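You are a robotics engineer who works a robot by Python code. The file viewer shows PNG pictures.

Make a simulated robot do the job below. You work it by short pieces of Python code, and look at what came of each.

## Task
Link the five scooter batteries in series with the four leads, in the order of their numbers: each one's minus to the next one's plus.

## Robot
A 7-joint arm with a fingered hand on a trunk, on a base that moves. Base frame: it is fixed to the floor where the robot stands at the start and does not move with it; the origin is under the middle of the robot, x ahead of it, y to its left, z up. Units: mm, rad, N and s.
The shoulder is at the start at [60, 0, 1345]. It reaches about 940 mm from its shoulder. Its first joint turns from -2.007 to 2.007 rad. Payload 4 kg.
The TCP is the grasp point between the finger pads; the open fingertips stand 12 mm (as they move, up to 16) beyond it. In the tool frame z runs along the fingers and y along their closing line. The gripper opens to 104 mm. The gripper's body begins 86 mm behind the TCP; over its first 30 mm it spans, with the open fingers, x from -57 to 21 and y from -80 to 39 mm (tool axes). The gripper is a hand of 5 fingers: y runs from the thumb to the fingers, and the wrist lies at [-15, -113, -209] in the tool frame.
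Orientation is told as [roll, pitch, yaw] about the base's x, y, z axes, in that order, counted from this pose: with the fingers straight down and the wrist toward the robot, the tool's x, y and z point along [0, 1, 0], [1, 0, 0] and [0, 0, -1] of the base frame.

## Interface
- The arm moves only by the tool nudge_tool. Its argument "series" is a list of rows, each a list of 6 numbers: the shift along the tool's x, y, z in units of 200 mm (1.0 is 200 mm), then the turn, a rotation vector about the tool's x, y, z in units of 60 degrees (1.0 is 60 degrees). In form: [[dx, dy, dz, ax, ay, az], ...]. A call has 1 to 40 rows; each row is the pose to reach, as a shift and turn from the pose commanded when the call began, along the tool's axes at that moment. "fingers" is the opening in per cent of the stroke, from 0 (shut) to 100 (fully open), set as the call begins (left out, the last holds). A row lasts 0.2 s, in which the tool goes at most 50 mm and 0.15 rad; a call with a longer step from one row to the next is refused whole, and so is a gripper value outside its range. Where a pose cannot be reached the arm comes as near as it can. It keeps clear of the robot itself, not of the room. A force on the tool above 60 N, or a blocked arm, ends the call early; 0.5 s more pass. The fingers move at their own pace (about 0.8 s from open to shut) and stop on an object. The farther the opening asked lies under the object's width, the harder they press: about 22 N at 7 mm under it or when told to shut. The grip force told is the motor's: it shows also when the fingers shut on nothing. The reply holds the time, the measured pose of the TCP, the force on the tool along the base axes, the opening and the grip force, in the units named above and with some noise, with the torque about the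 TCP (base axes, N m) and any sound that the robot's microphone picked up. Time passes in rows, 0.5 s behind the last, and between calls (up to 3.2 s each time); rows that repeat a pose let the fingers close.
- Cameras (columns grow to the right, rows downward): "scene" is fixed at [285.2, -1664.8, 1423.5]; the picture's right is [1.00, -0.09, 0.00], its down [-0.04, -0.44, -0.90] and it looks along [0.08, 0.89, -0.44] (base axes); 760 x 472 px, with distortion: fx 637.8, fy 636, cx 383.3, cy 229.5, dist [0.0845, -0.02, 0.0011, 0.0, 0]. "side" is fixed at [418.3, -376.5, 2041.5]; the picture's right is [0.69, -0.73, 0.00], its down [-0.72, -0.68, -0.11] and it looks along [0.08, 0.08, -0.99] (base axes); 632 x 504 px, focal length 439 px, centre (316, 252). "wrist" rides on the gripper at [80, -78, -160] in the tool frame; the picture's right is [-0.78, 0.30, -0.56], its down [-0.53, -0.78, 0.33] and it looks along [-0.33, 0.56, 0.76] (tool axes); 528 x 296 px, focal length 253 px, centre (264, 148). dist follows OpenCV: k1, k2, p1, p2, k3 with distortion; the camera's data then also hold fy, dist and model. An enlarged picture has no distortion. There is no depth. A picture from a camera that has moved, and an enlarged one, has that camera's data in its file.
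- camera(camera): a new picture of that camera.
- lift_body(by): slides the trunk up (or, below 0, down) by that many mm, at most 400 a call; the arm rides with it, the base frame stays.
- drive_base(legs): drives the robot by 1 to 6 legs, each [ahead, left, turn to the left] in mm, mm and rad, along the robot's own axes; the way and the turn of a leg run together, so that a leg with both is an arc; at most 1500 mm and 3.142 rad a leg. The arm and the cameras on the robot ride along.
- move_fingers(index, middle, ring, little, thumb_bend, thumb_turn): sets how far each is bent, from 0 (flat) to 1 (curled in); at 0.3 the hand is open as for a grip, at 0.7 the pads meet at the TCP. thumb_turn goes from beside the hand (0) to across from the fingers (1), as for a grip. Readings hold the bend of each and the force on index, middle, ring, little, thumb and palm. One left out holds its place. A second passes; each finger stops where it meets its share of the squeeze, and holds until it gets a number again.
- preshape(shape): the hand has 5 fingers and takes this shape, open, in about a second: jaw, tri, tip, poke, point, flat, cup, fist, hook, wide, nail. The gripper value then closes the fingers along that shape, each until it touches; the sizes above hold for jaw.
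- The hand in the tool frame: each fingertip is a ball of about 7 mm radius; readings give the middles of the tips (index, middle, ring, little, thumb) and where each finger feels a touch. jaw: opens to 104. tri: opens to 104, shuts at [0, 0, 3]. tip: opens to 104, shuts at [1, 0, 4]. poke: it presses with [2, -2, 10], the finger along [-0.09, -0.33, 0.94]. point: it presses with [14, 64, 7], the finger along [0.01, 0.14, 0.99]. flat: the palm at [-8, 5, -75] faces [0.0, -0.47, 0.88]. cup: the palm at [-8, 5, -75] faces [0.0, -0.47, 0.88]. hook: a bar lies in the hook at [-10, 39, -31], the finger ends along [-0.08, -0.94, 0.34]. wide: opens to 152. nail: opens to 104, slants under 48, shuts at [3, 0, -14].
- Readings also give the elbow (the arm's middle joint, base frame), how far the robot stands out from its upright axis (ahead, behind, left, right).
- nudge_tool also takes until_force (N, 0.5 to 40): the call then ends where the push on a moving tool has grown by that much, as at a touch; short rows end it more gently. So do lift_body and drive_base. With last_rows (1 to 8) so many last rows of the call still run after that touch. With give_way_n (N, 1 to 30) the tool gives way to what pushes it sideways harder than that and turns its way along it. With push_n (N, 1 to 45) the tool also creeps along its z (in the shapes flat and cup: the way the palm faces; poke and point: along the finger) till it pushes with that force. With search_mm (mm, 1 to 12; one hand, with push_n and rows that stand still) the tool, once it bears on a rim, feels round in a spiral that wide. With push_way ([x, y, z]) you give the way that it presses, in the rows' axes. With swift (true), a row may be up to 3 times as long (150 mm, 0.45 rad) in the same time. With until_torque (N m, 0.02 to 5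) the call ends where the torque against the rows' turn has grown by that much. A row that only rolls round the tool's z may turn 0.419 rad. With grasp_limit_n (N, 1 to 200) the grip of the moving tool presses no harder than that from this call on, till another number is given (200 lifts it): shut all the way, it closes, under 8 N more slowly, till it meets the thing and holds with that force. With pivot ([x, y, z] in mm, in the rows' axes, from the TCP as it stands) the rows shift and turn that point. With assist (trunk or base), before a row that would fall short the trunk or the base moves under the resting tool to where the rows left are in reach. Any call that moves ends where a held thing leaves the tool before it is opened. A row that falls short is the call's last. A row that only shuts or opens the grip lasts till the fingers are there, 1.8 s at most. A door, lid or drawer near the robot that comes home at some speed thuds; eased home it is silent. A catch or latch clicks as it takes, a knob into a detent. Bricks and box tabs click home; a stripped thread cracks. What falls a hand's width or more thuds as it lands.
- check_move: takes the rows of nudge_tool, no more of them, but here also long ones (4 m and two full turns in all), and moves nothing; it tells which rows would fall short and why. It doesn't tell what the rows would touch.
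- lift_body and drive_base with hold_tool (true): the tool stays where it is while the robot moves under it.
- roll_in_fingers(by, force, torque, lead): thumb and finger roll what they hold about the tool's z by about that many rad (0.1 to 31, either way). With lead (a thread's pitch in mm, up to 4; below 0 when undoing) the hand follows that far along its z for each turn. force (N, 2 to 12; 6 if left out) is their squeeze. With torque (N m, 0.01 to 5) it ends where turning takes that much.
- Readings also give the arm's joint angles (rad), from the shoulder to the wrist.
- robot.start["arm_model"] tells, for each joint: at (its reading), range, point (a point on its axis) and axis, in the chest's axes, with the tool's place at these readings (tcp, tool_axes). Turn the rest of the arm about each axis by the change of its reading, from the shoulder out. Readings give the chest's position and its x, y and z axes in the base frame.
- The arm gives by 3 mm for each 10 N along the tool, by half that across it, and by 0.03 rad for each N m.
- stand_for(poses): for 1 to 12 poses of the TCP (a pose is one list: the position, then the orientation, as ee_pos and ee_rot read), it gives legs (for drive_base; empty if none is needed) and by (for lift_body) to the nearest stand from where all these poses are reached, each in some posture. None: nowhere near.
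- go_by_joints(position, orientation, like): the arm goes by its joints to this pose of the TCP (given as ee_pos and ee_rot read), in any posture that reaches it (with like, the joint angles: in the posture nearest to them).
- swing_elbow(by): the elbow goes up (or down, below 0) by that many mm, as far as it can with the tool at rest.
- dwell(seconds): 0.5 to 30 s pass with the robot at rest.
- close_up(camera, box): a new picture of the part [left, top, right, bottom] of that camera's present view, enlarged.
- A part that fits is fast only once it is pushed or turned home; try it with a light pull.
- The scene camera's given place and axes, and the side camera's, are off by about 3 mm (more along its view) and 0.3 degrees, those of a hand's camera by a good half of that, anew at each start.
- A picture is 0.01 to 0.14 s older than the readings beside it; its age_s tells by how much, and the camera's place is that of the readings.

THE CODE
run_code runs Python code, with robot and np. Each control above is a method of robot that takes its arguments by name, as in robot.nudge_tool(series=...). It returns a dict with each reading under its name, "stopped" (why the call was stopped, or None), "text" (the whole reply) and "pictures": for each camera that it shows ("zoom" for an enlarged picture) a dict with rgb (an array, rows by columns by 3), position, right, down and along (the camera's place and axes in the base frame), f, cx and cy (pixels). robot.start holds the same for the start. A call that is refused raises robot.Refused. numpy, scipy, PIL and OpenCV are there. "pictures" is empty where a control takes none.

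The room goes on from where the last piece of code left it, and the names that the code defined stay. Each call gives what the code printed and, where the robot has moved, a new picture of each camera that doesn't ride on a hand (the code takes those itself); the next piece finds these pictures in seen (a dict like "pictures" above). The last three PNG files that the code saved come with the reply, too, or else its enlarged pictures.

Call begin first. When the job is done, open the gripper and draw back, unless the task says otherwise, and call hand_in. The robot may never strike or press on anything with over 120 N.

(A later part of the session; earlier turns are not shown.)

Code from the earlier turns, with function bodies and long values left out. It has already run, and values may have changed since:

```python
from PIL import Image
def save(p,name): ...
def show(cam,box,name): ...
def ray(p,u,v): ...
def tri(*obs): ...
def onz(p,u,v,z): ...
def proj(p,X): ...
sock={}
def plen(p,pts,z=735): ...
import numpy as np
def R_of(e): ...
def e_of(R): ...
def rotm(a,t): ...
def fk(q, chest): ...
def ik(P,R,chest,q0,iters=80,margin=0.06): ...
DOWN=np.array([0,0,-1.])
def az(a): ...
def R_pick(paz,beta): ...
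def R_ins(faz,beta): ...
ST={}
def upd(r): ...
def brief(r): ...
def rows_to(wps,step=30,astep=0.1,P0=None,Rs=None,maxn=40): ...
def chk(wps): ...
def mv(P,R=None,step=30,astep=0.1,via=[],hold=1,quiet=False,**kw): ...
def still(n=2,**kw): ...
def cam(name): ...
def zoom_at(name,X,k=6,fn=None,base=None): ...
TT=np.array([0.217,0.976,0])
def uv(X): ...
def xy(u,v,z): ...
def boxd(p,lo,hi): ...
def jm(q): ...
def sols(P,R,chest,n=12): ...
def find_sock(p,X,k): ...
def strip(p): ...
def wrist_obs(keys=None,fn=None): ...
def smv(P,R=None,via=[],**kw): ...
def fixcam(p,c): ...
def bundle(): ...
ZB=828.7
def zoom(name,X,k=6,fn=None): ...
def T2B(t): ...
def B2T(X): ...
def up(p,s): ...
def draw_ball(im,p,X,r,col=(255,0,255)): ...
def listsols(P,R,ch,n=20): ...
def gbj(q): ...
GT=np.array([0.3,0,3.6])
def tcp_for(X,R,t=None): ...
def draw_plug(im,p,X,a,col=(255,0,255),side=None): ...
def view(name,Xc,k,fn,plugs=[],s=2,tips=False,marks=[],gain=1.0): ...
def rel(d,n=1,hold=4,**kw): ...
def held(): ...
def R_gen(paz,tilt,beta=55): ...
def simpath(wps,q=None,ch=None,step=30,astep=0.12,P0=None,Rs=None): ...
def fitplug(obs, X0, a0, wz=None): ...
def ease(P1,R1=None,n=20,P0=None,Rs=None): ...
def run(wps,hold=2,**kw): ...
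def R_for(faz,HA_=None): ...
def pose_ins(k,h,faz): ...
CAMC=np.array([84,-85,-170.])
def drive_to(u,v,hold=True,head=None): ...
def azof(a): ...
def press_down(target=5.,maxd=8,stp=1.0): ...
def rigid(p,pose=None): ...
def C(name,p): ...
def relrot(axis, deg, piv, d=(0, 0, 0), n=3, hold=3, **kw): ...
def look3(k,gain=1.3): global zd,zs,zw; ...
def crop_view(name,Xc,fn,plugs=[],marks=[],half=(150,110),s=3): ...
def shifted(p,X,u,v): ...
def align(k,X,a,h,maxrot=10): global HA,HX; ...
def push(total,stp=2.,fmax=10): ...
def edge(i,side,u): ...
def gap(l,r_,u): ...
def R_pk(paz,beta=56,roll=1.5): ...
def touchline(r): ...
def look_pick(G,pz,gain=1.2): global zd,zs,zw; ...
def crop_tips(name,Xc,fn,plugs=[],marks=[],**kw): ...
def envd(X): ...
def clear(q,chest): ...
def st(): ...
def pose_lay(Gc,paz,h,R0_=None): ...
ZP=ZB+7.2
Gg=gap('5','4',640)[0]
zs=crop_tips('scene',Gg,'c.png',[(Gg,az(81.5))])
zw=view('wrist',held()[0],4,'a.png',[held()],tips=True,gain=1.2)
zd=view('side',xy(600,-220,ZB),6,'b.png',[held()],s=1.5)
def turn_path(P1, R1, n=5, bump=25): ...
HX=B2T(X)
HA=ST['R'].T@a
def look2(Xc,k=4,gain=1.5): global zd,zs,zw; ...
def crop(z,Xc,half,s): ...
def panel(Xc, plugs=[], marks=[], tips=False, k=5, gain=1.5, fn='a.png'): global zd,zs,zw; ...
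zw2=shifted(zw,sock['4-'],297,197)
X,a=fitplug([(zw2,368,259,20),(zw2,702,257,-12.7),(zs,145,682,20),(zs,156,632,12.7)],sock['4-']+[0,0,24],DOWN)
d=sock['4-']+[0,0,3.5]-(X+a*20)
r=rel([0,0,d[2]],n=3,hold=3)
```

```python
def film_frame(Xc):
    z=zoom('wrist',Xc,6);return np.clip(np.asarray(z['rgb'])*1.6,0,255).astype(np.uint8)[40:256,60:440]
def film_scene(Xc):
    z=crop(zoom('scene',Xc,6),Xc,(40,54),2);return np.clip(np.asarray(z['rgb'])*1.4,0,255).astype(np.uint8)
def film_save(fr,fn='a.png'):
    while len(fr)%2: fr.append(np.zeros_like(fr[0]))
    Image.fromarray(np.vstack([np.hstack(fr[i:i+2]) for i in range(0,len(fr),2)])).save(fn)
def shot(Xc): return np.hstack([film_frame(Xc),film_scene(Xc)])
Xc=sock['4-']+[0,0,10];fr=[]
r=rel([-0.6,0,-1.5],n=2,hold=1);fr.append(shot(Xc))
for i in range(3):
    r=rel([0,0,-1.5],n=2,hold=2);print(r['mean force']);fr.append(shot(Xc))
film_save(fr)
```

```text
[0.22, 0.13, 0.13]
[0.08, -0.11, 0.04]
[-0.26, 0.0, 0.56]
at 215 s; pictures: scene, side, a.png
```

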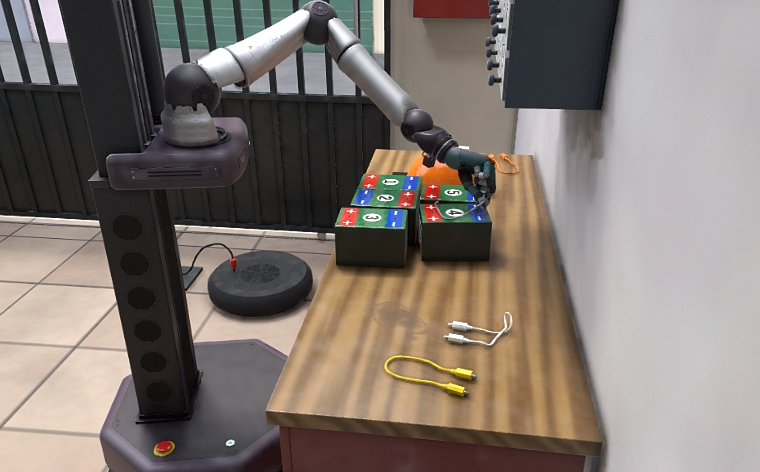

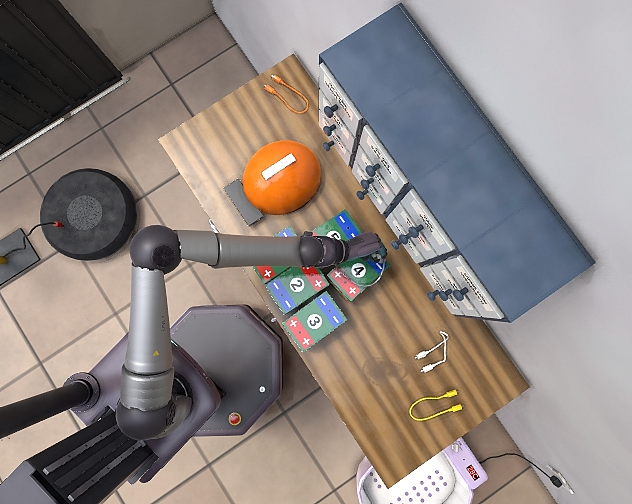

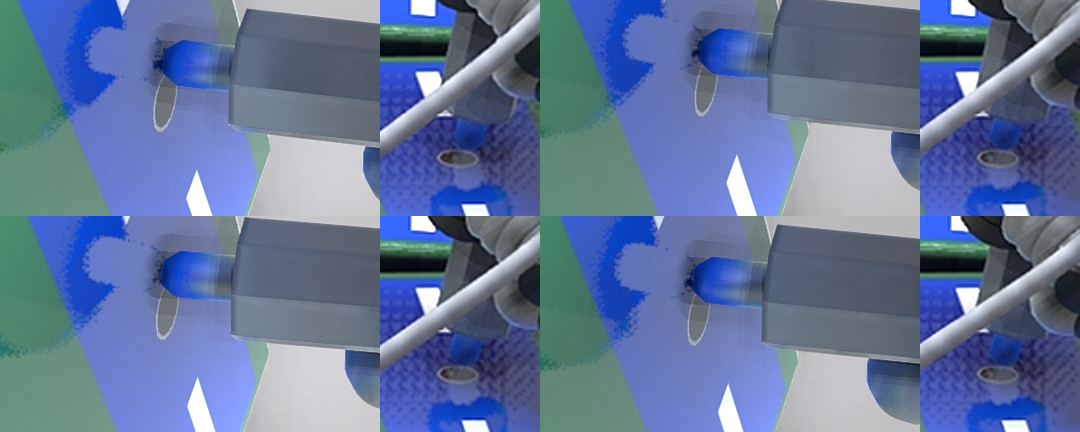

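```python
r=rel([0,0,14],n=3,hold=0)
d=xy(645,-258,0)-ST['P'];d[2]=0
r=rel(d,n=5,hold=1)
r=rel([0,0,-11],n=3,hold=0)
r=rel(-TT*22+[0,0,-9],n=6,hold=1);brief(r)
r=still(3,fingers=26)
r=rel(-TT*6+[0,0,45],n=5,hold=1);brief(r)
r=smv(xy(560,-150,930),R_ins(-90,35),hold=2);st()
zd=view('side',xy(610,-230,ZB),6,'a.png',s=1.5)
zs=view('scene',xy(610,-230,ZB),6,'b.png',s=1.2)
```

```text
pos [568.0, -413.3, 848.6] rot [-0.871, -0.088, 0.01] F [0.2, 0.6, 0.4] gap 0.3 ff 12.2 stop None
pos [566.9, -420.0, 893.2] rot [-0.868, -0.089, 0.011] F [-0.5, -0.8, 0.6] gap 28.6 ff 0.1 stop None
pos [515.2, -268.1, 930.4] rot [-0.608, -0.002, 0.0] F [-0.65, 0.32, 0.24] gap 28.6 ff 0.0 stop None
q [-1.18  1.19 -1.38  1.86 -1.99 -0.43  2.4 ] chest [ -59.5 -273.  1078.1    0. ] clear 156
at 225 s; pictures: scene, side, a.png, b.png
```

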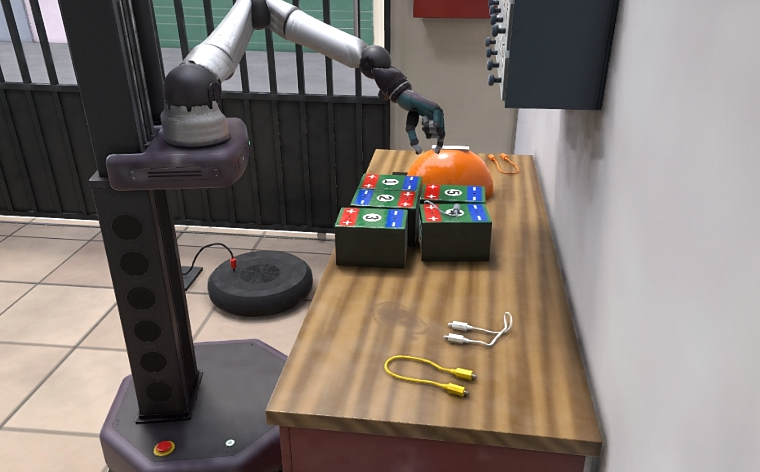

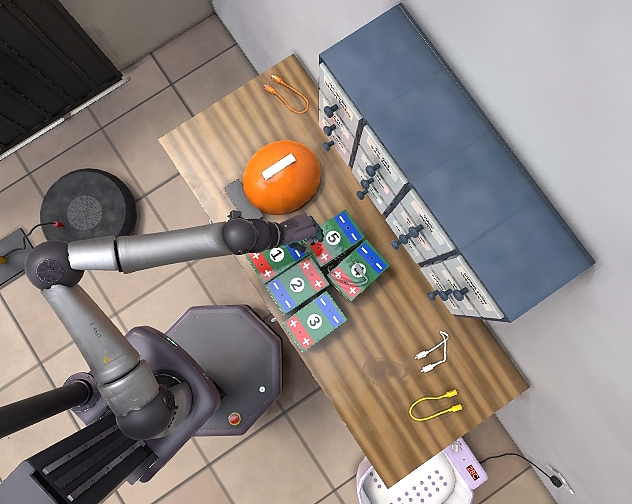

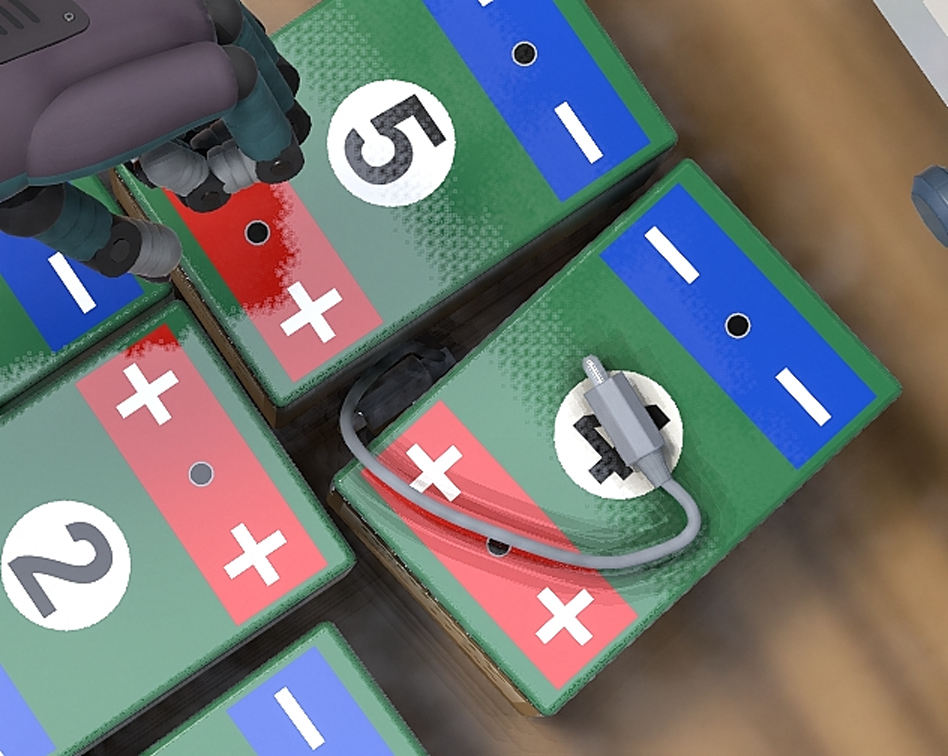

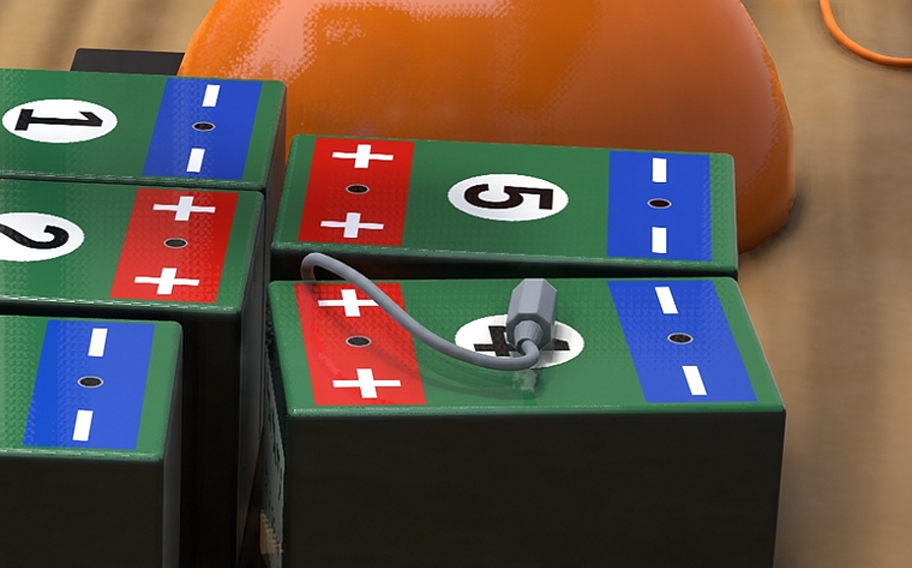

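```python
XA,aA=fitplug([(zd,592,365,20),(zd,660,484,-22),(zs,529,348,-22),(zs,531,327,-12.7)],xy(630,-270,836),az(77),wz=ZP)
print(XA,azof(aA))
def above(G,pz,h=14,roll=1.5,beta=56,via=[],op=24):
    R=R_pk(pz,beta,roll)
    r=smv(tcp_for(G+[0,0,h],R),R,via=list(via)+[(tcp_for(G+[0,0,h+30],R),R)],step=20,astep=0.1,hold=2,fingers=op);st();return R
G=XA.copy();pz=azof(aA)
R=above(G,pz)
panel(G,[(G,az(pz))],tips=True,k=4,gain=1.1)
```

```text
res [-0.1 -0.4  1.2 -0.7 -0.8 -1.  -0.7  1.6]
[ 561.48 -399.57  836.31] 74.44569169958237
pos [560.0, -400.6, 852.4] rot [0.591, 0.029, -0.266] F [0.05, 0.0, -0.01] gap 25.7 ff 0.0 stop None
q [-0.01  1.02 -0.7   1.63 -1.26 -1.02  1.89] chest [ -60.2 -273.  1077.2    0. ] clear 75
at 229 s; pictures: scene, side, a.png
```

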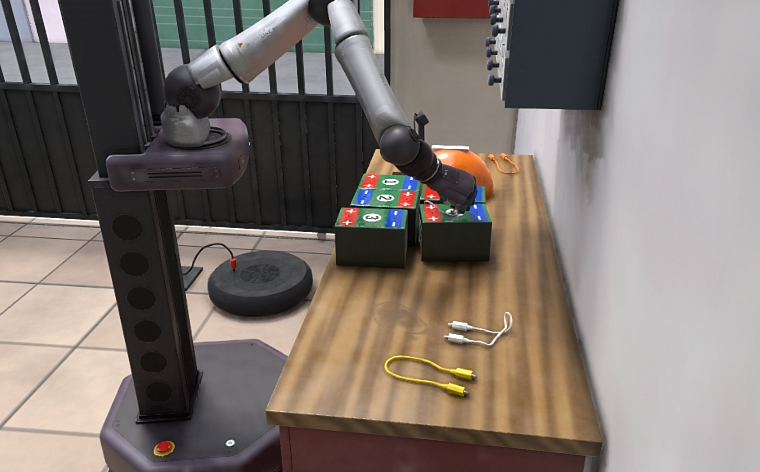

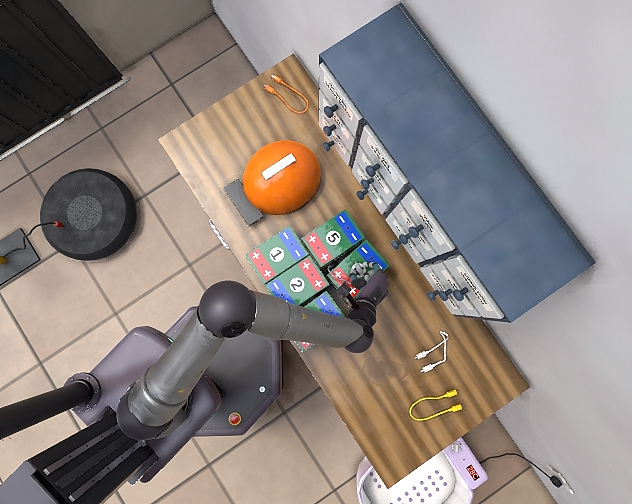

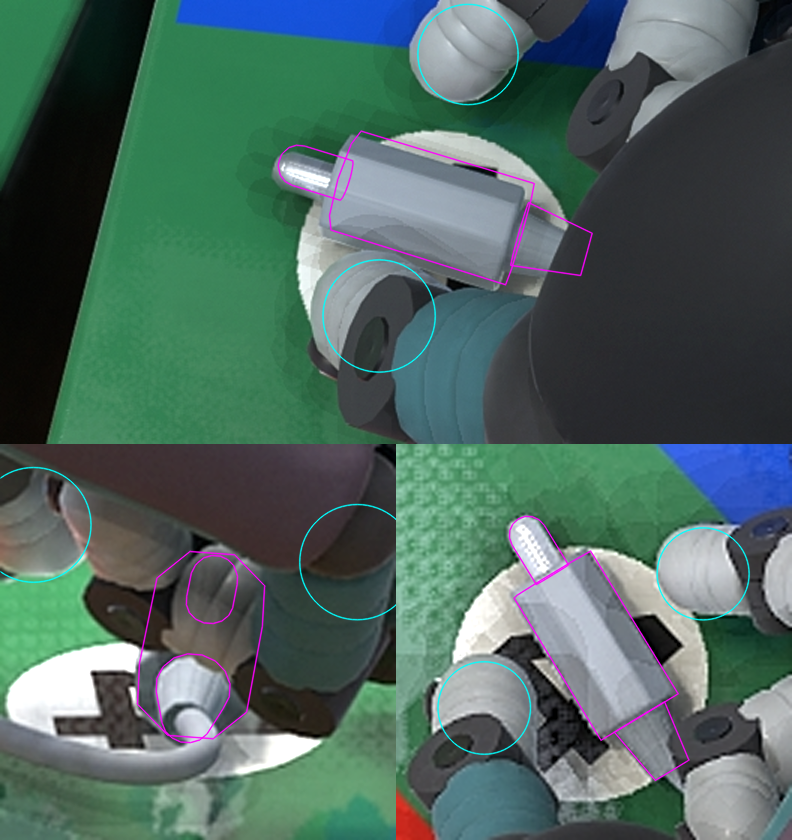

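```python
def tilt_of(r,a=None):
    # where the pads touch, across the plug's axis (outward positive), relative to the tip middles
    a=HA if a is None else a;o=np.array([-a[2],0,a[0]]);o/=np.linalg.norm(o)
    t=r.get('touch')
    if t is None: return None
    try: return [round(float((np.array(t[i])-r['fingertips'][i])@o),1) for i in (0,4)]
    except Exception: return t
def shallow(G,pz,R,lim=7,lift=12):
    global HX,HA
    r=smv(tcp_for(G+[0,0,4],R),R,step=6,hold=1,quiet=True)
    r=press_down(2.5,9,1.0)
    r=still(7,fingers=0,grasp_limit_n=lim);brief(r);print(r['finger forces'])
    HA=ST['R'].T@az(pz);HX=np.array([0.8,0,3.2])+np.array([-HA[2],0,HA[0]])*2.0
    r=rel([0,0,lift],n=4,hold=2);brief(r);print(r['finger forces'],tilt_of(r))
    return r
r=shallow(G,pz,R)
r=smv(*pose_lay(Gg,81.5,5),via=[pose_lay(Gg,81.5,12)],step=10,astep=0.08,hold=2)
panel(Gg,[(Gg,az(81.5))],tips=True,k=4,gain=1.1)
```

```text
[562.2, -402.0, 841.7] [0.02, 0.0, -0.38] [0.0, 0.0, 0.0, 0.0, 0.0, 0.1]
[562.1, -401.6, 841.2] [0.02, -0.21, 0.26] [0.0, 0.1, 0.0, 0.0, 0.0, 0.1]
[562.7, -401.8, 841.0] [0.06, -0.1, 0.13] [0.1, 0.0, 0.1, 0.1, 0.0, 0.0]
[561.7, -402.6, 840.3] [0.0, -0.04, 0.95] [1.8, 0.0, 0.0, 0.0, 0.1, 0.1]
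[561.8, -403.2, 839.9] [0.76, 0.23, 3.68] [3.3, 0.0, 0.0, 0.0, 0.0, 0.0]
['touch: [[-4.2, 20.3, 10.3], -, -, -, -]'] [-0.2, 19.5, 4.0] [0.2, -19.9, 3.2]
pos [561.3, -402.8, 839.7] rot [0.589, 0.027, -0.275] F [0.73, -0.71, 3.08] gap 11.0 ff 6.6 stop None
   | touch: [[-0.1, 8.1, 5.1], -, -, -, [-0.1, -7.9, 5.1]]
[7.8, 0.1, 0.0, 0.1, 6.6, 0.0]
pos [561.4, -402.0, 850.1] rot [0.589, 0.025, -0.277] F [-0.2, 0.0, 0.18] gap 11.1 ff 3.0 stop None
   | touch: [[0.0, 7.8, 3.7], -, -, -, [-1.4, -6.9, 4.5]]
[2.6, 0.0, 0.0, 0.1, 2.6, 0.0] [0.1, 1.9]
pos [578.7, -348.6, 846.6] rot [0.589, 0.026, -0.154] F [-0.13, 0.0, 0.05] gap 11.1 ff 3.1 stop None
   | touch: [[-0.1, 8.4, 3.8], -, -, -, [-0.8, -6.2, 3.1]]
at 240 s; pictures: scene, side, a.png
```

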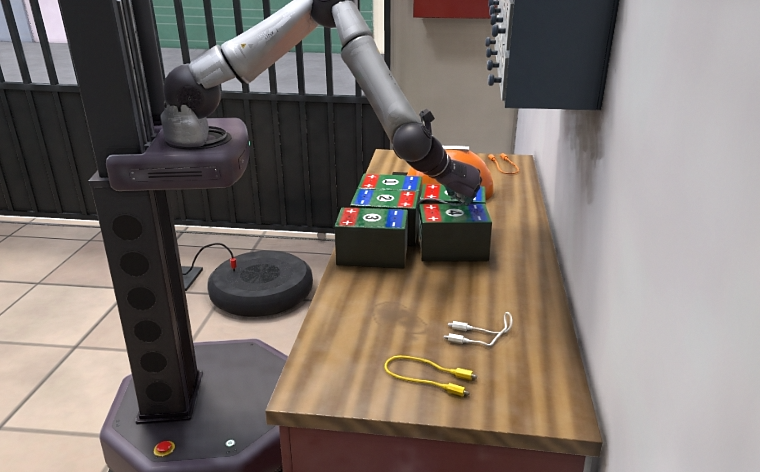

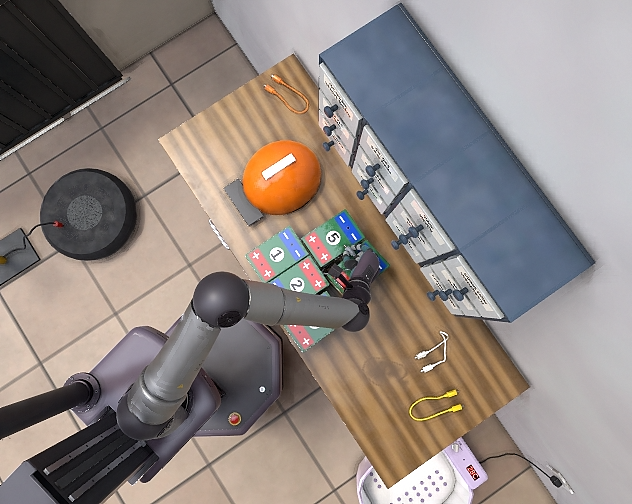

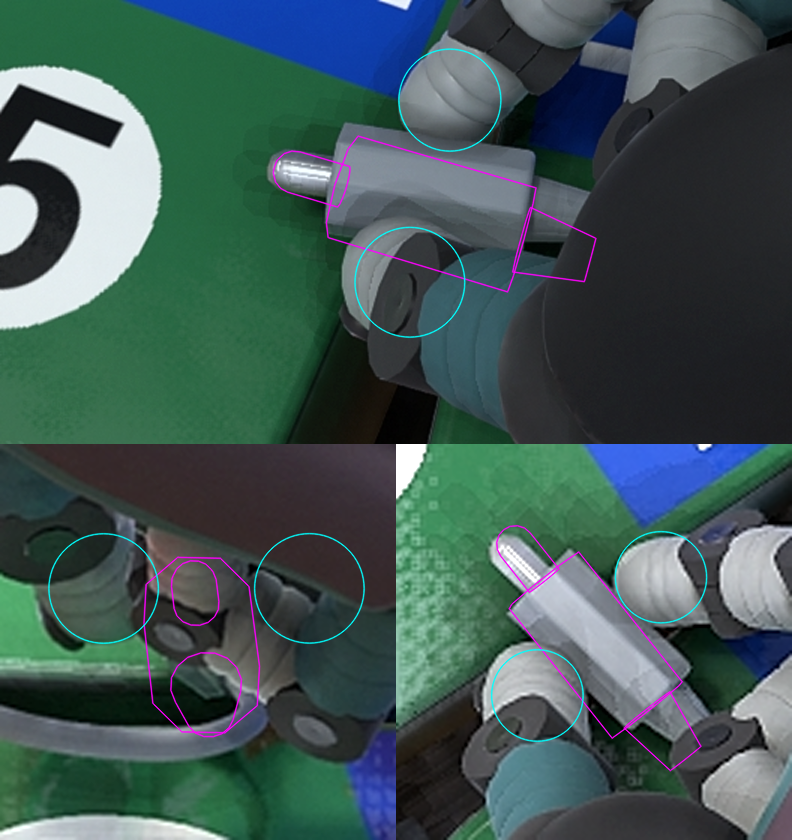

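```python
r=relrot([0,0,1.],-8,HX,d=[-0.5,0.3,-3],n=3,hold=1)
r=press_down(1.0,7,1.0)
r=still(4,fingers=20)
Rg=R_pk(81.5,56,-1.5)
r=smv(tcp_for(Gg-az(81.5)*0.8+[0,0,0.3],Rg),Rg,step=3,astep=0.05,hold=2)
panel(Gg,[(Gg,az(81.5))],tips=True,k=4,gain=1.1)
```

```text
[578.1, -349.8, 841.8] [-0.2, 0.11, 0.1] [2.5, 0.1, 0.0, 0.0, 2.4, 0.0]
[577.6, -348.1, 841.0] [-0.21, -0.16, -0.13] [2.6, 0.1, 0.0, 0.0, 2.4, 0.1]
[577.4, -348.4, 840.5] [0.46, 0.41, 0.63] [2.7, 0.0, 0.0, 0.0, 2.8, 0.0]
[577.2, -348.4, 839.9] [-0.01, 0.0, 2.83] [6.8, 0.0, 0.1, 0.0, 7.1, 0.0]
['touch: [[-0.3, 8.2, 3.9], -, -, -, [1.1, -7.0, 4.1]]'] [0.4, 11.9, 3.5] [-0.3, -12.8, 3.7]
pos [579.0, -350.9, 839.1] rot [0.593, -0.03, -0.151] F [0.33, 1.07, 0.21] gap 19.3 ff 0.1 stop None
at 248 s; pictures: scene, side, a.png
```

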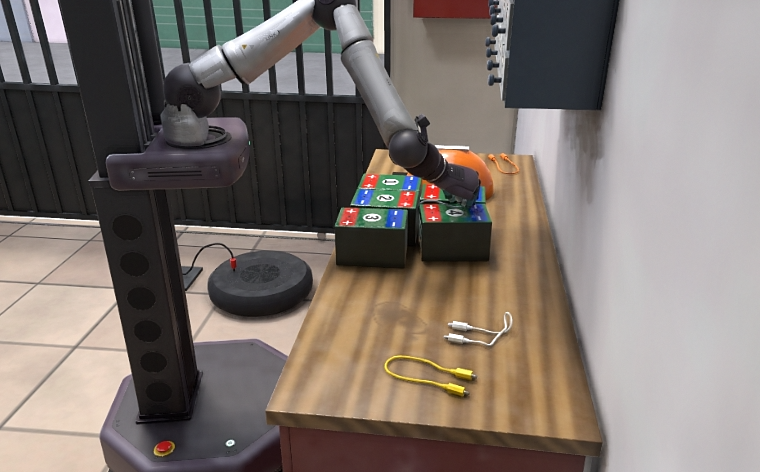

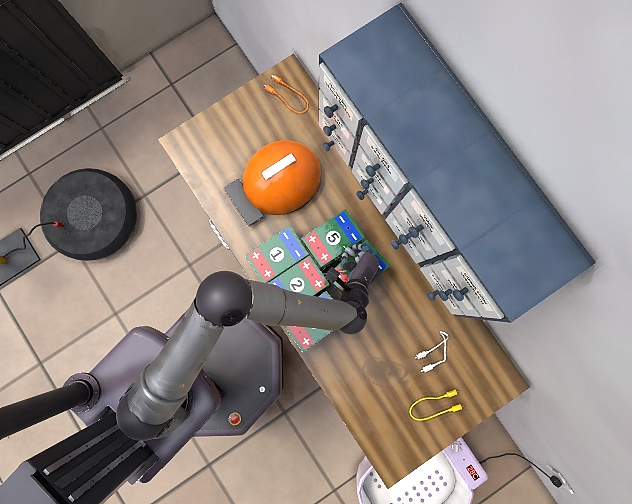

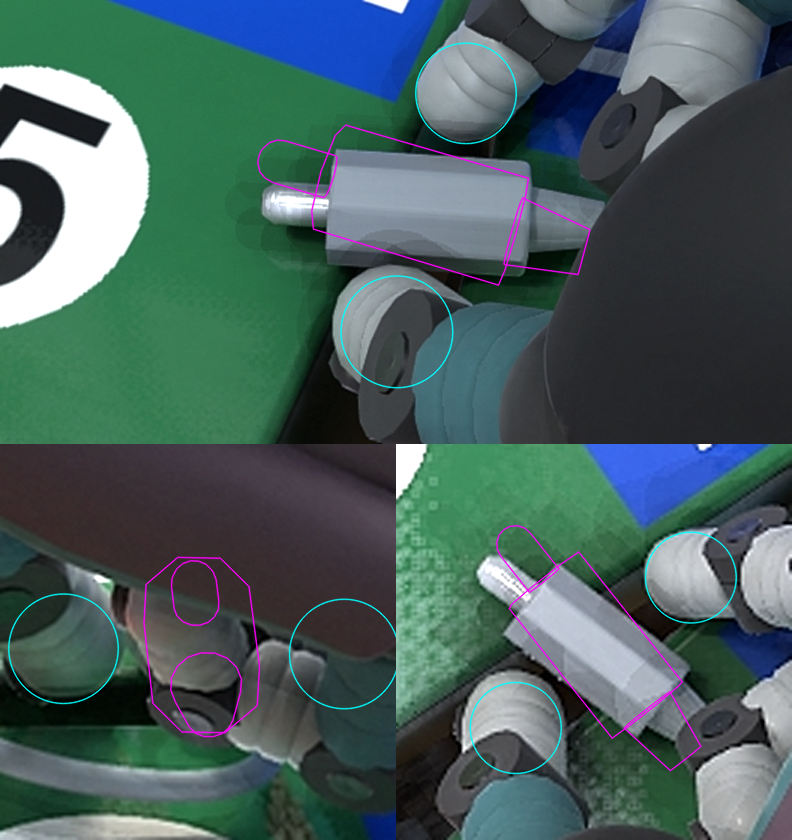

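```python
r=relrot([0,0,1.],13,GT,d=[-1.2,0,0],n=3,hold=2);print(r['ee_pos'],r['mean force'],r['finger forces'])
r=still(6,fingers=0,grasp_limit_n=200);brief(r);print(r['finger forces'],r['fingertips'][0],r['fingertips'][4])
HA=ST['R'].T@az(95);HX=np.array([1.5,0,3.])
r=rel([0,0,10],n=3,hold=2);brief(r)
def gripinfo(n=3):
    T=[]
    for i in range(n):
        r=still(1);t=r.get('touch')
        try:T.append([t[0],t[4]])
        except Exception: print('touch',t);return
    T=np.mean(np.array(T,float),0);o=np.array([-HA[2],0,HA[0]]);o/=np.linalg.norm(o)
    ft=np.array(r['fingertips'])[[0,4]]
    print('forces',r['finger forces'],'touch',T,'tips',ft,'out',(T-ft)@o,'along',(T-ft)@HA)
gripinfo()
panel(held()[0],[held()],tips=True,k=4,gain=1.1)
```

```text
[577.9, -352.3, 840.5] [-0.19, 0.25, -0.12] [0.1, 0.0, 0.0, 0.0, 0.2, 0.1]
pos [578.0, -352.0, 840.5] rot [0.599, -0.027, 0.07] F [0.02, -0.01, 0.26] gap 10.8 ff 21.8 stop None
   | touch: [[0.2, 6.0, 3.7], -, -, -, [0.7, -8.8, 3.6]]
[19.6, 0.0, 0.1, 0.1, 19.9, 0.0] [1.5, 9.7, 3.1] [-0.3, -12.5, 1.8]
pos [579.4, -350.0, 851.4] rot [0.599, -0.027, 0.07] F [-0.09, 0.03, -0.28] gap 10.8 ff 22.2 stop None
   | touch: [[0.0, 5.6, 4.4], -, -, -, [0.4, -8.7, 2.7]]
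forces [19.6, 0.0, 0.1, 0.0, 20.0, 0.1] touch [[ 0.1   6.17  4.17]
 [-0.1  -9.27  3.27]] tips [[  1.5   9.7   3.1]
 [ -0.3 -12.5   1.8]] out [1.67 1.1 ] along [-0.49  0.94]
at 254 s; pictures: scene, side, a.png
```

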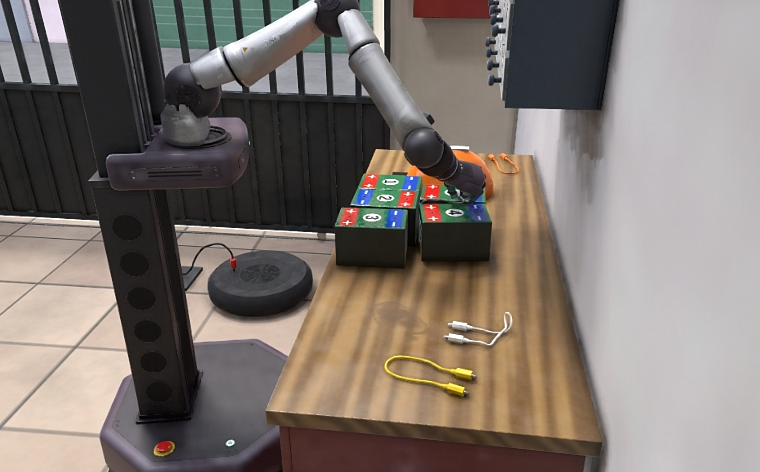

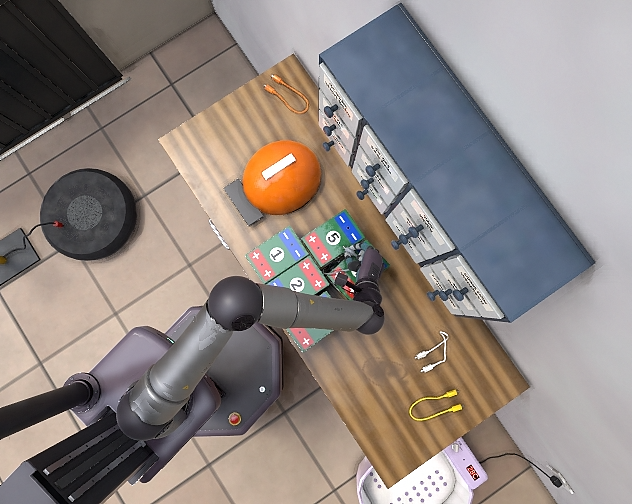

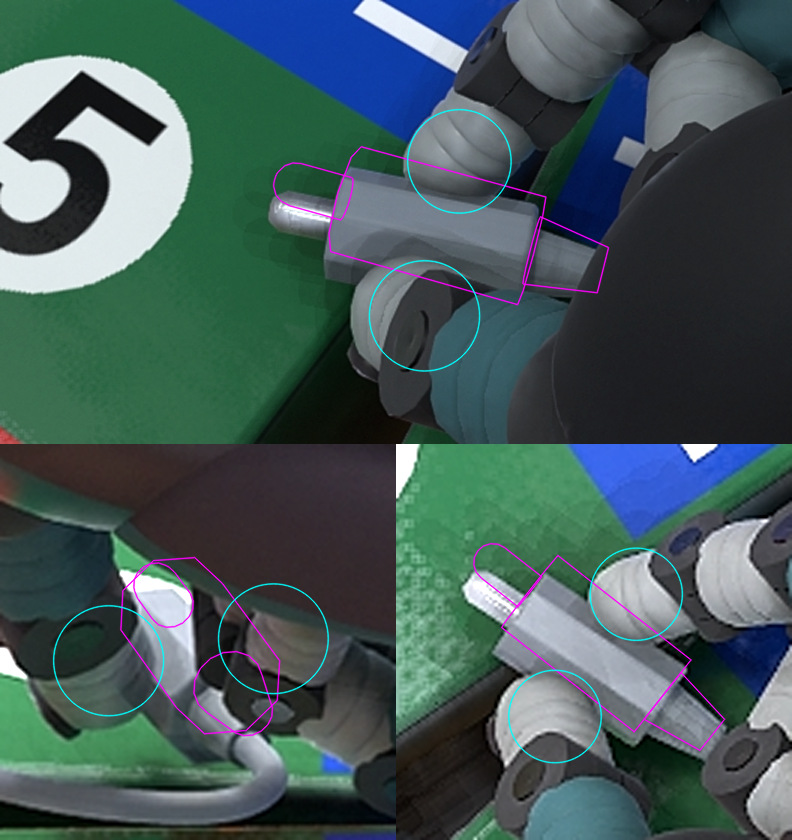

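```python
X,a=fitplug([(zw,290,211,20),(zw,530,246,-12.7),(zd,481,591,20),(zd,716,738,-22),(zs,240,748,-22)],*held())
HX=B2T(X);HA=ST['R'].T@a;print(HX,HA,a)
P1,R1=pose_ins('5+',9,-85);print('cam',uv(P1+R1@CAMC))
wps=turn_path(P1,R1,5,25)
r=smv(*wps[-1],via=wps[:-1],astep=0.13,hold=3);st();print(r['finger forces'])
def pan(k): panel(sock[k]+[0,0,20],[held()],[sock[k]],k=4.5)
pan('5+')
```

```text
res [-0.  -0.5  0.4  2.3 -0.2 -0.1 -0.6 -0.5  1.5 -0.7]
[ 0.75 -2.37  2.39] [ 0.91 -0.14  0.4 ] [-0.22  0.96  0.18]
cam [439.66   1.11 841.46]
pos [526.7, -277.0, 861.4] rot [-1.166, -0.149, 0.09] F [-0.12, 0.22, -0.02] gap 10.8 ff 22.6 stop None
   | touch: [[-0.5, 5.4, 4.1], -, -, -, [-0.4, -9.2, 3.2]]
q [-1.22  1.51 -1.08  1.77 -0.84  0.34  1.33] chest [ -59.8 -271.5 1082.7    0. ] clear 39
[19.2, 0.0, 0.0, 0.0, 19.4, 0.1]
at 258 s; pictures: scene, side, a.png
```

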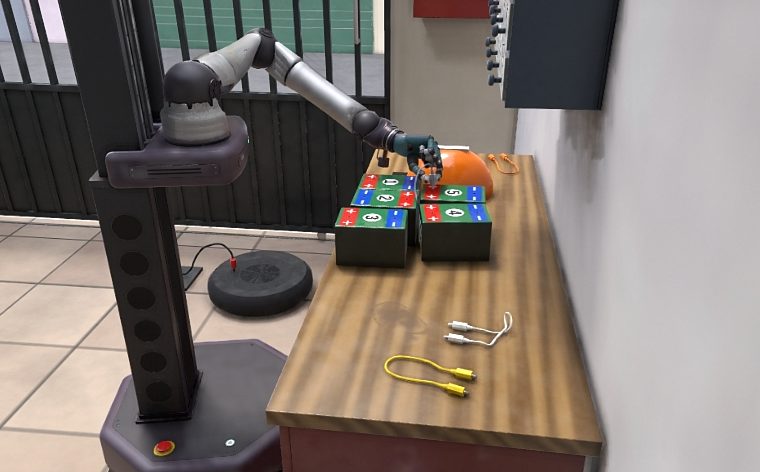

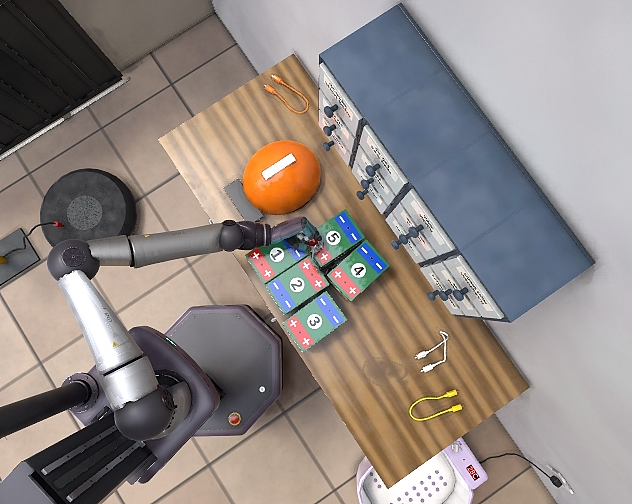

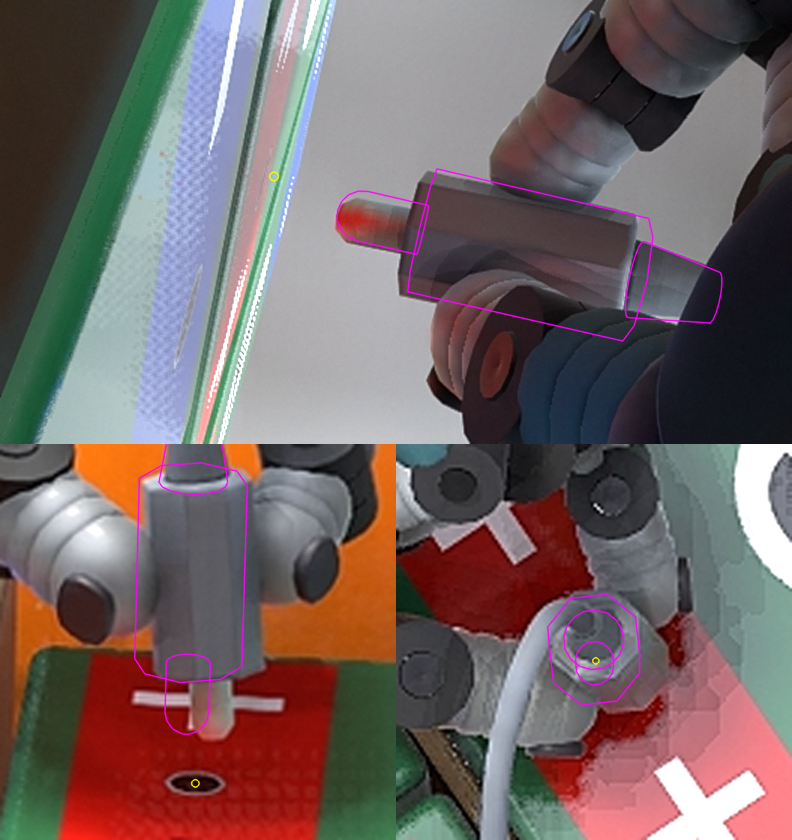

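```python
X,a=fitplug([(zs,212,718,20),(zs,195,478,-12.7),(zs,209,655,12.7),(zd,594,633,-12.7),(zd,585,622,-22),(zd,621,662,12.7),(zw,359,221,20),(zw,630,272,-12.7)],*held())
print(X,a,'tip-sock',X+a*23-sock['5+'],B2T(X),ST['R'].T@a)
r=align('5+',X,a,3,maxrot=14)
pan('5+')
```

```text
res [-0.2  0.2  0.3  0.  -0.2  1.5 -0.   0.1 -0.1  0.  -0.3  0.4  0.8 -0.7
  1.1  0.1]
[ 526.14 -280.48  859.9 ] [ 0.06 -0.16 -0.99] tip-sock [ 0.98 -6.19  8.49] [-0.1  -1.08  3.68] [ 0.84 -0.1   0.53]
pos [528.3, -275.3, 856.5] rot [-0.999, -0.101, 0.069] F [-0.07, 0.11, -0.51] gap 10.8 ff 21.7 stop None
   | touch: [[-0.3, 5.8, 3.8], -, -, -, [-0.1, -8.3, 2.9]]
[19.2, 0.0, 0.0, 0.0, 19.4, 0.0]
at 259 s; pictures: scene, side, a.png
```

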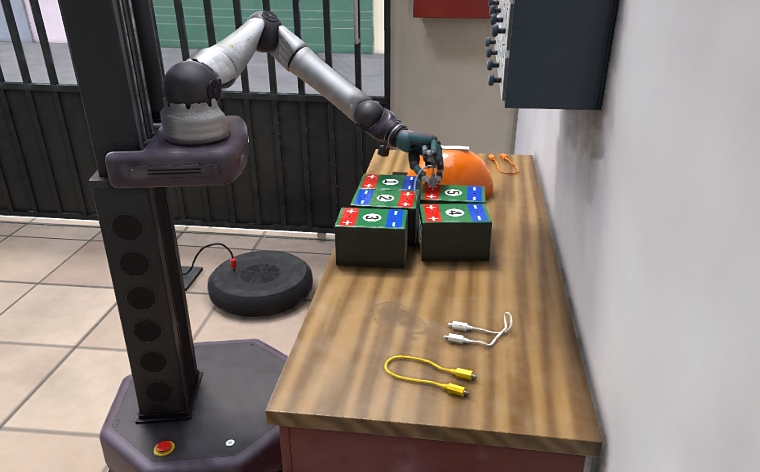

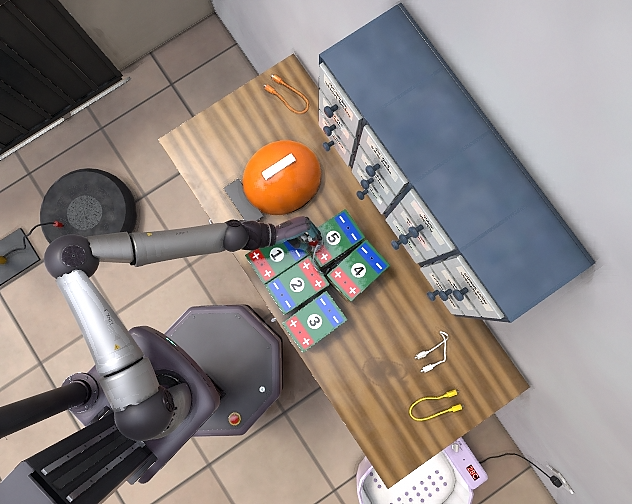

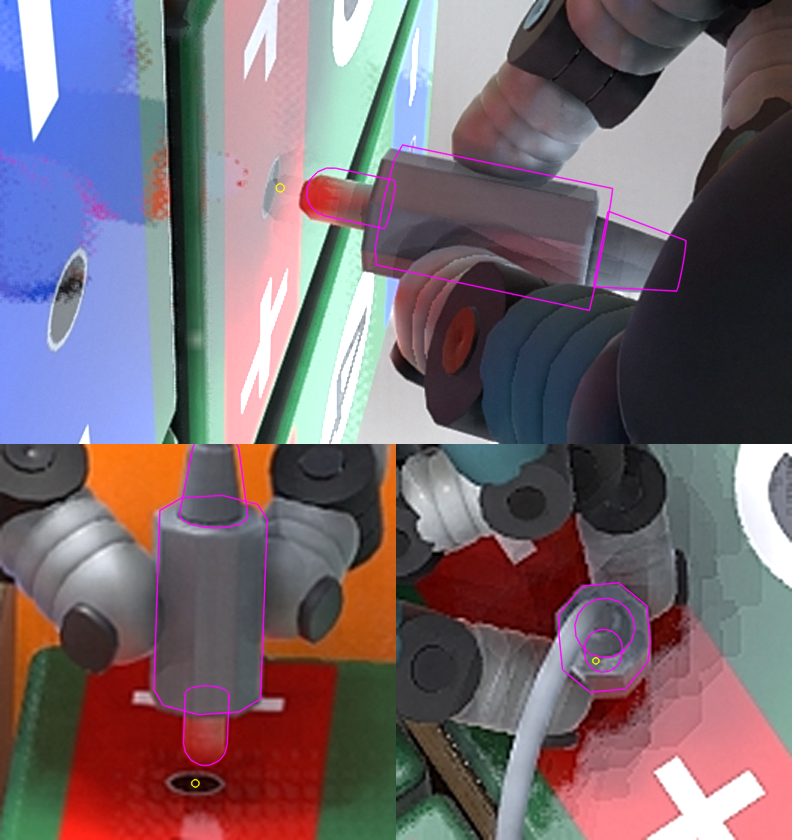

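```python
zw2=shifted(zw,sock['5+'],273,187)
X,a=fitplug([(zs,206,745,20),(zs,210,511,-12.7),(zs,207,688,12.7),(zd,604,628,-12.7),(zd,602,647,12.7),(zw2,324,198,20),(zw2,592,246,-12.7)],*held())
print(X,a,'tip-sock',X+a*23-sock['5+'])
r=align('5+',X,a,1.5,maxrot=4)
def feed(k,n,stp=0.7,fmax=6,gain=0.35,film=True,F0=None):
    fr=[];Xc=sock[k]+[0,0,10]
    if F0 is None: F0=np.array(still(5)['mean force'])
    lat=np.zeros(3);tot=np.zeros(3)
    for i in range(n):
        d=lat+[0,0,-stp];tot+=d
        r=rel(d,n=1,hold=4)
        if r['stopped'] or 'mean force' not in r: print(r['stopped']);break
        F=np.array(r['mean force'])-F0
        print(np.round(tot,1),'z',r['ee_pos'][2],'F',F,'fing',r['finger forces'][0],r['finger forces'][4],[l for l in r['text'].split('\n') if 'heard' in l])
        if film and i%2==1: fr.append(shot(Xc))
        lat=np.array([F[0],F[1],0])*gain if np.hypot(F[0],F[1])>0.5 else np.zeros(3)
        if np.linalg.norm(lat)>0.6: lat*=0.6/np.linalg.norm(lat)
        if F[2]>fmax or min(r['finger forces'][0],r['finger forces'][4])<3:break
    if film: fr.append(shot(Xc));film_save(fr[-6:],'b.png')
    return F0
F0=feed('5+',10,fmax=4)
```

```text
res [-0.3 -0.2  0.2  0.2 -0.2  0.5 -0.2 -0.2  0.2  0.3  0.1 -0.5  0.4  0.3]
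[ 527.49 -278.45  854.76] [-0.   -0.01 -1.  ] tip-sock [ 0.9  -0.82  3.03]
pos [527.2, -275.1, 855.5] rot [-0.991, -0.102, 0.071] F [0.07, 0.51, -0.1] gap 10.8 ff 22.2 stop None
   | touch: [[-0.3, 6.2, 3.6], -, -, -, [0.7, -8.5, 3.1]]
[19.2, 0.1, 0.0, 0.1, 19.4, 0.0]
[ 0.   0.  -0.7] z 854.1 F [ 0.07 -0.4  -0.08] fing 19.2 19.4 []
[ 0.   0.  -1.4] z 853.5 F [ 0.25 -0.14  0.06] fing 19.2 19.4 []
[ 0.   0.  -2.1] z 852.6 F [ 0.08 -0.21  0.37] fing 19.0 19.1 []
[ 0.   0.  -2.8] z 852.2 F [ 0.44 -0.03  1.12] fing 18.9 19.1 []
[ 0.   0.  -3.5] z 852.1 F [0.6  0.03 1.98] fing 19.3 18.8 []
[ 0.2  0.  -4.2] z 851.3 F [0.7  0.06 2.8 ] fing 19.5 19.0 []
[ 0.5  0.  -4.9] z 851.0 F [0.01 0.36 2.86] fing 20.0 20.4 []
[ 0.5  0.  -5.6] z 851.2 F [-0.05  0.07  4.46] fing 20.5 20.6 []
at 270 s; pictures: scene, side, b.png
```

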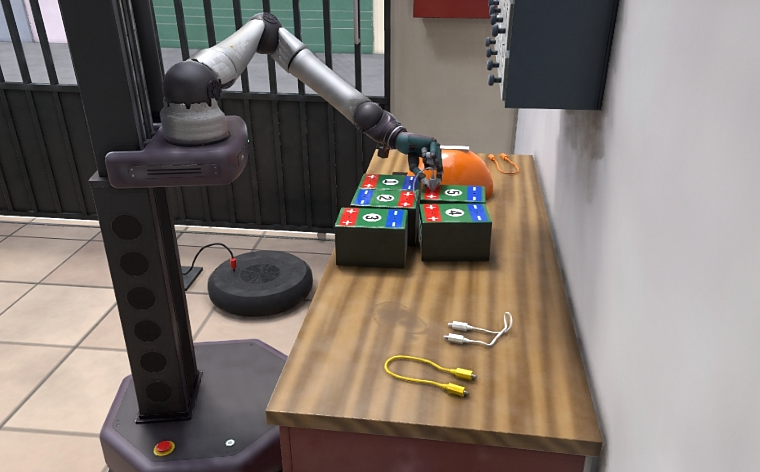

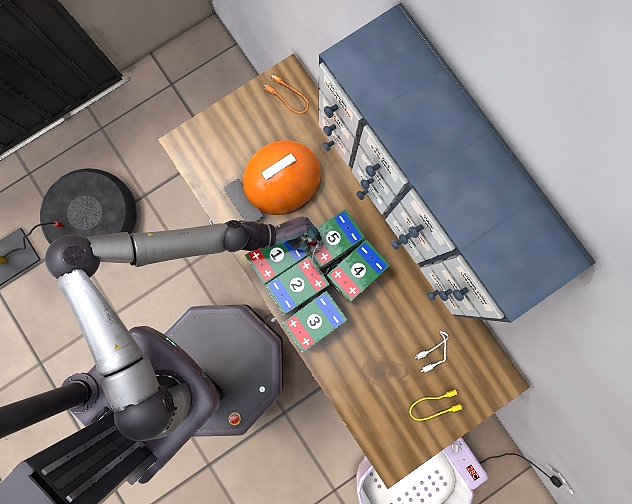

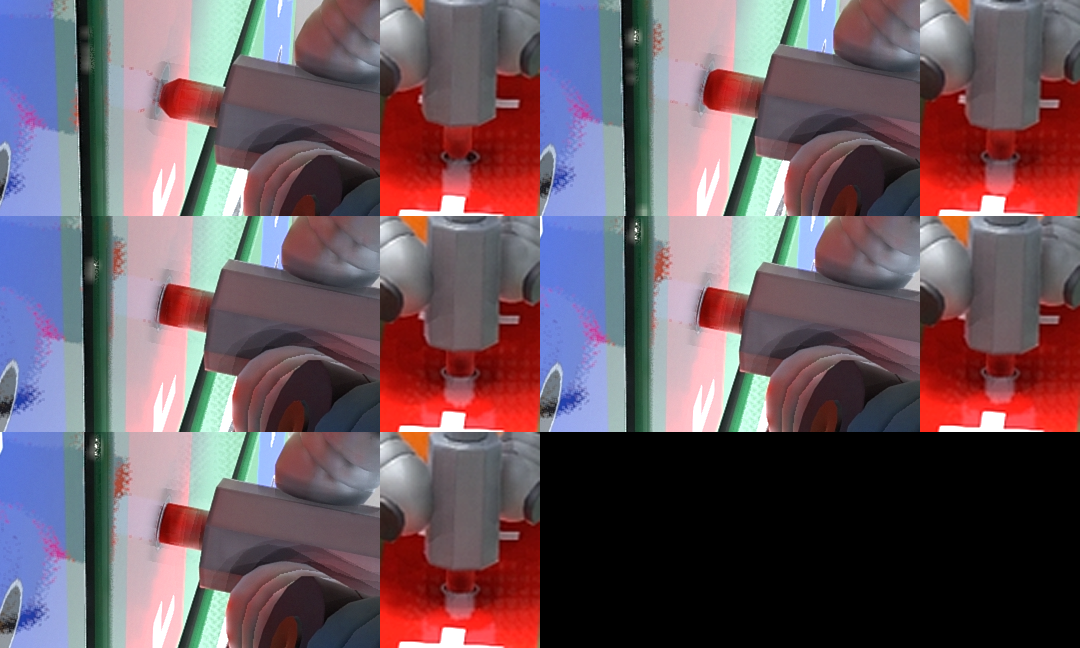

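```python
F0=feed('5+',12,stp=0.9,fmax=10,F0=F0)
pan('5+')
```

```text
[ 0.   0.  -0.9] z 849.5 F [-0.19  0.13  5.73] fing 20.3 20.7 []
[ 0.   0.  -1.8] z 848.1 F [0.24 0.64 6.25] fing 20.8 20.8 []
[ 0.1  0.2 -2.7] z 847.9 F [-0.73  0.67  7.27] fing 20.1 20.7 []
[-0.2  0.5 -3.6] z 848.6 F [-0.08  0.4   8.22] fing 20.4 20.4 []
[-0.2  0.5 -4.5] z 848.4 F [0.1  0.87 8.83] fing 20.6 20.2 []
[-0.1  0.8 -5.4] z 846.9 F [-0.26  0.67 10.34] fing 20.3 20.9 []
at 277 s; pictures: scene, side, b.png, a.png
```

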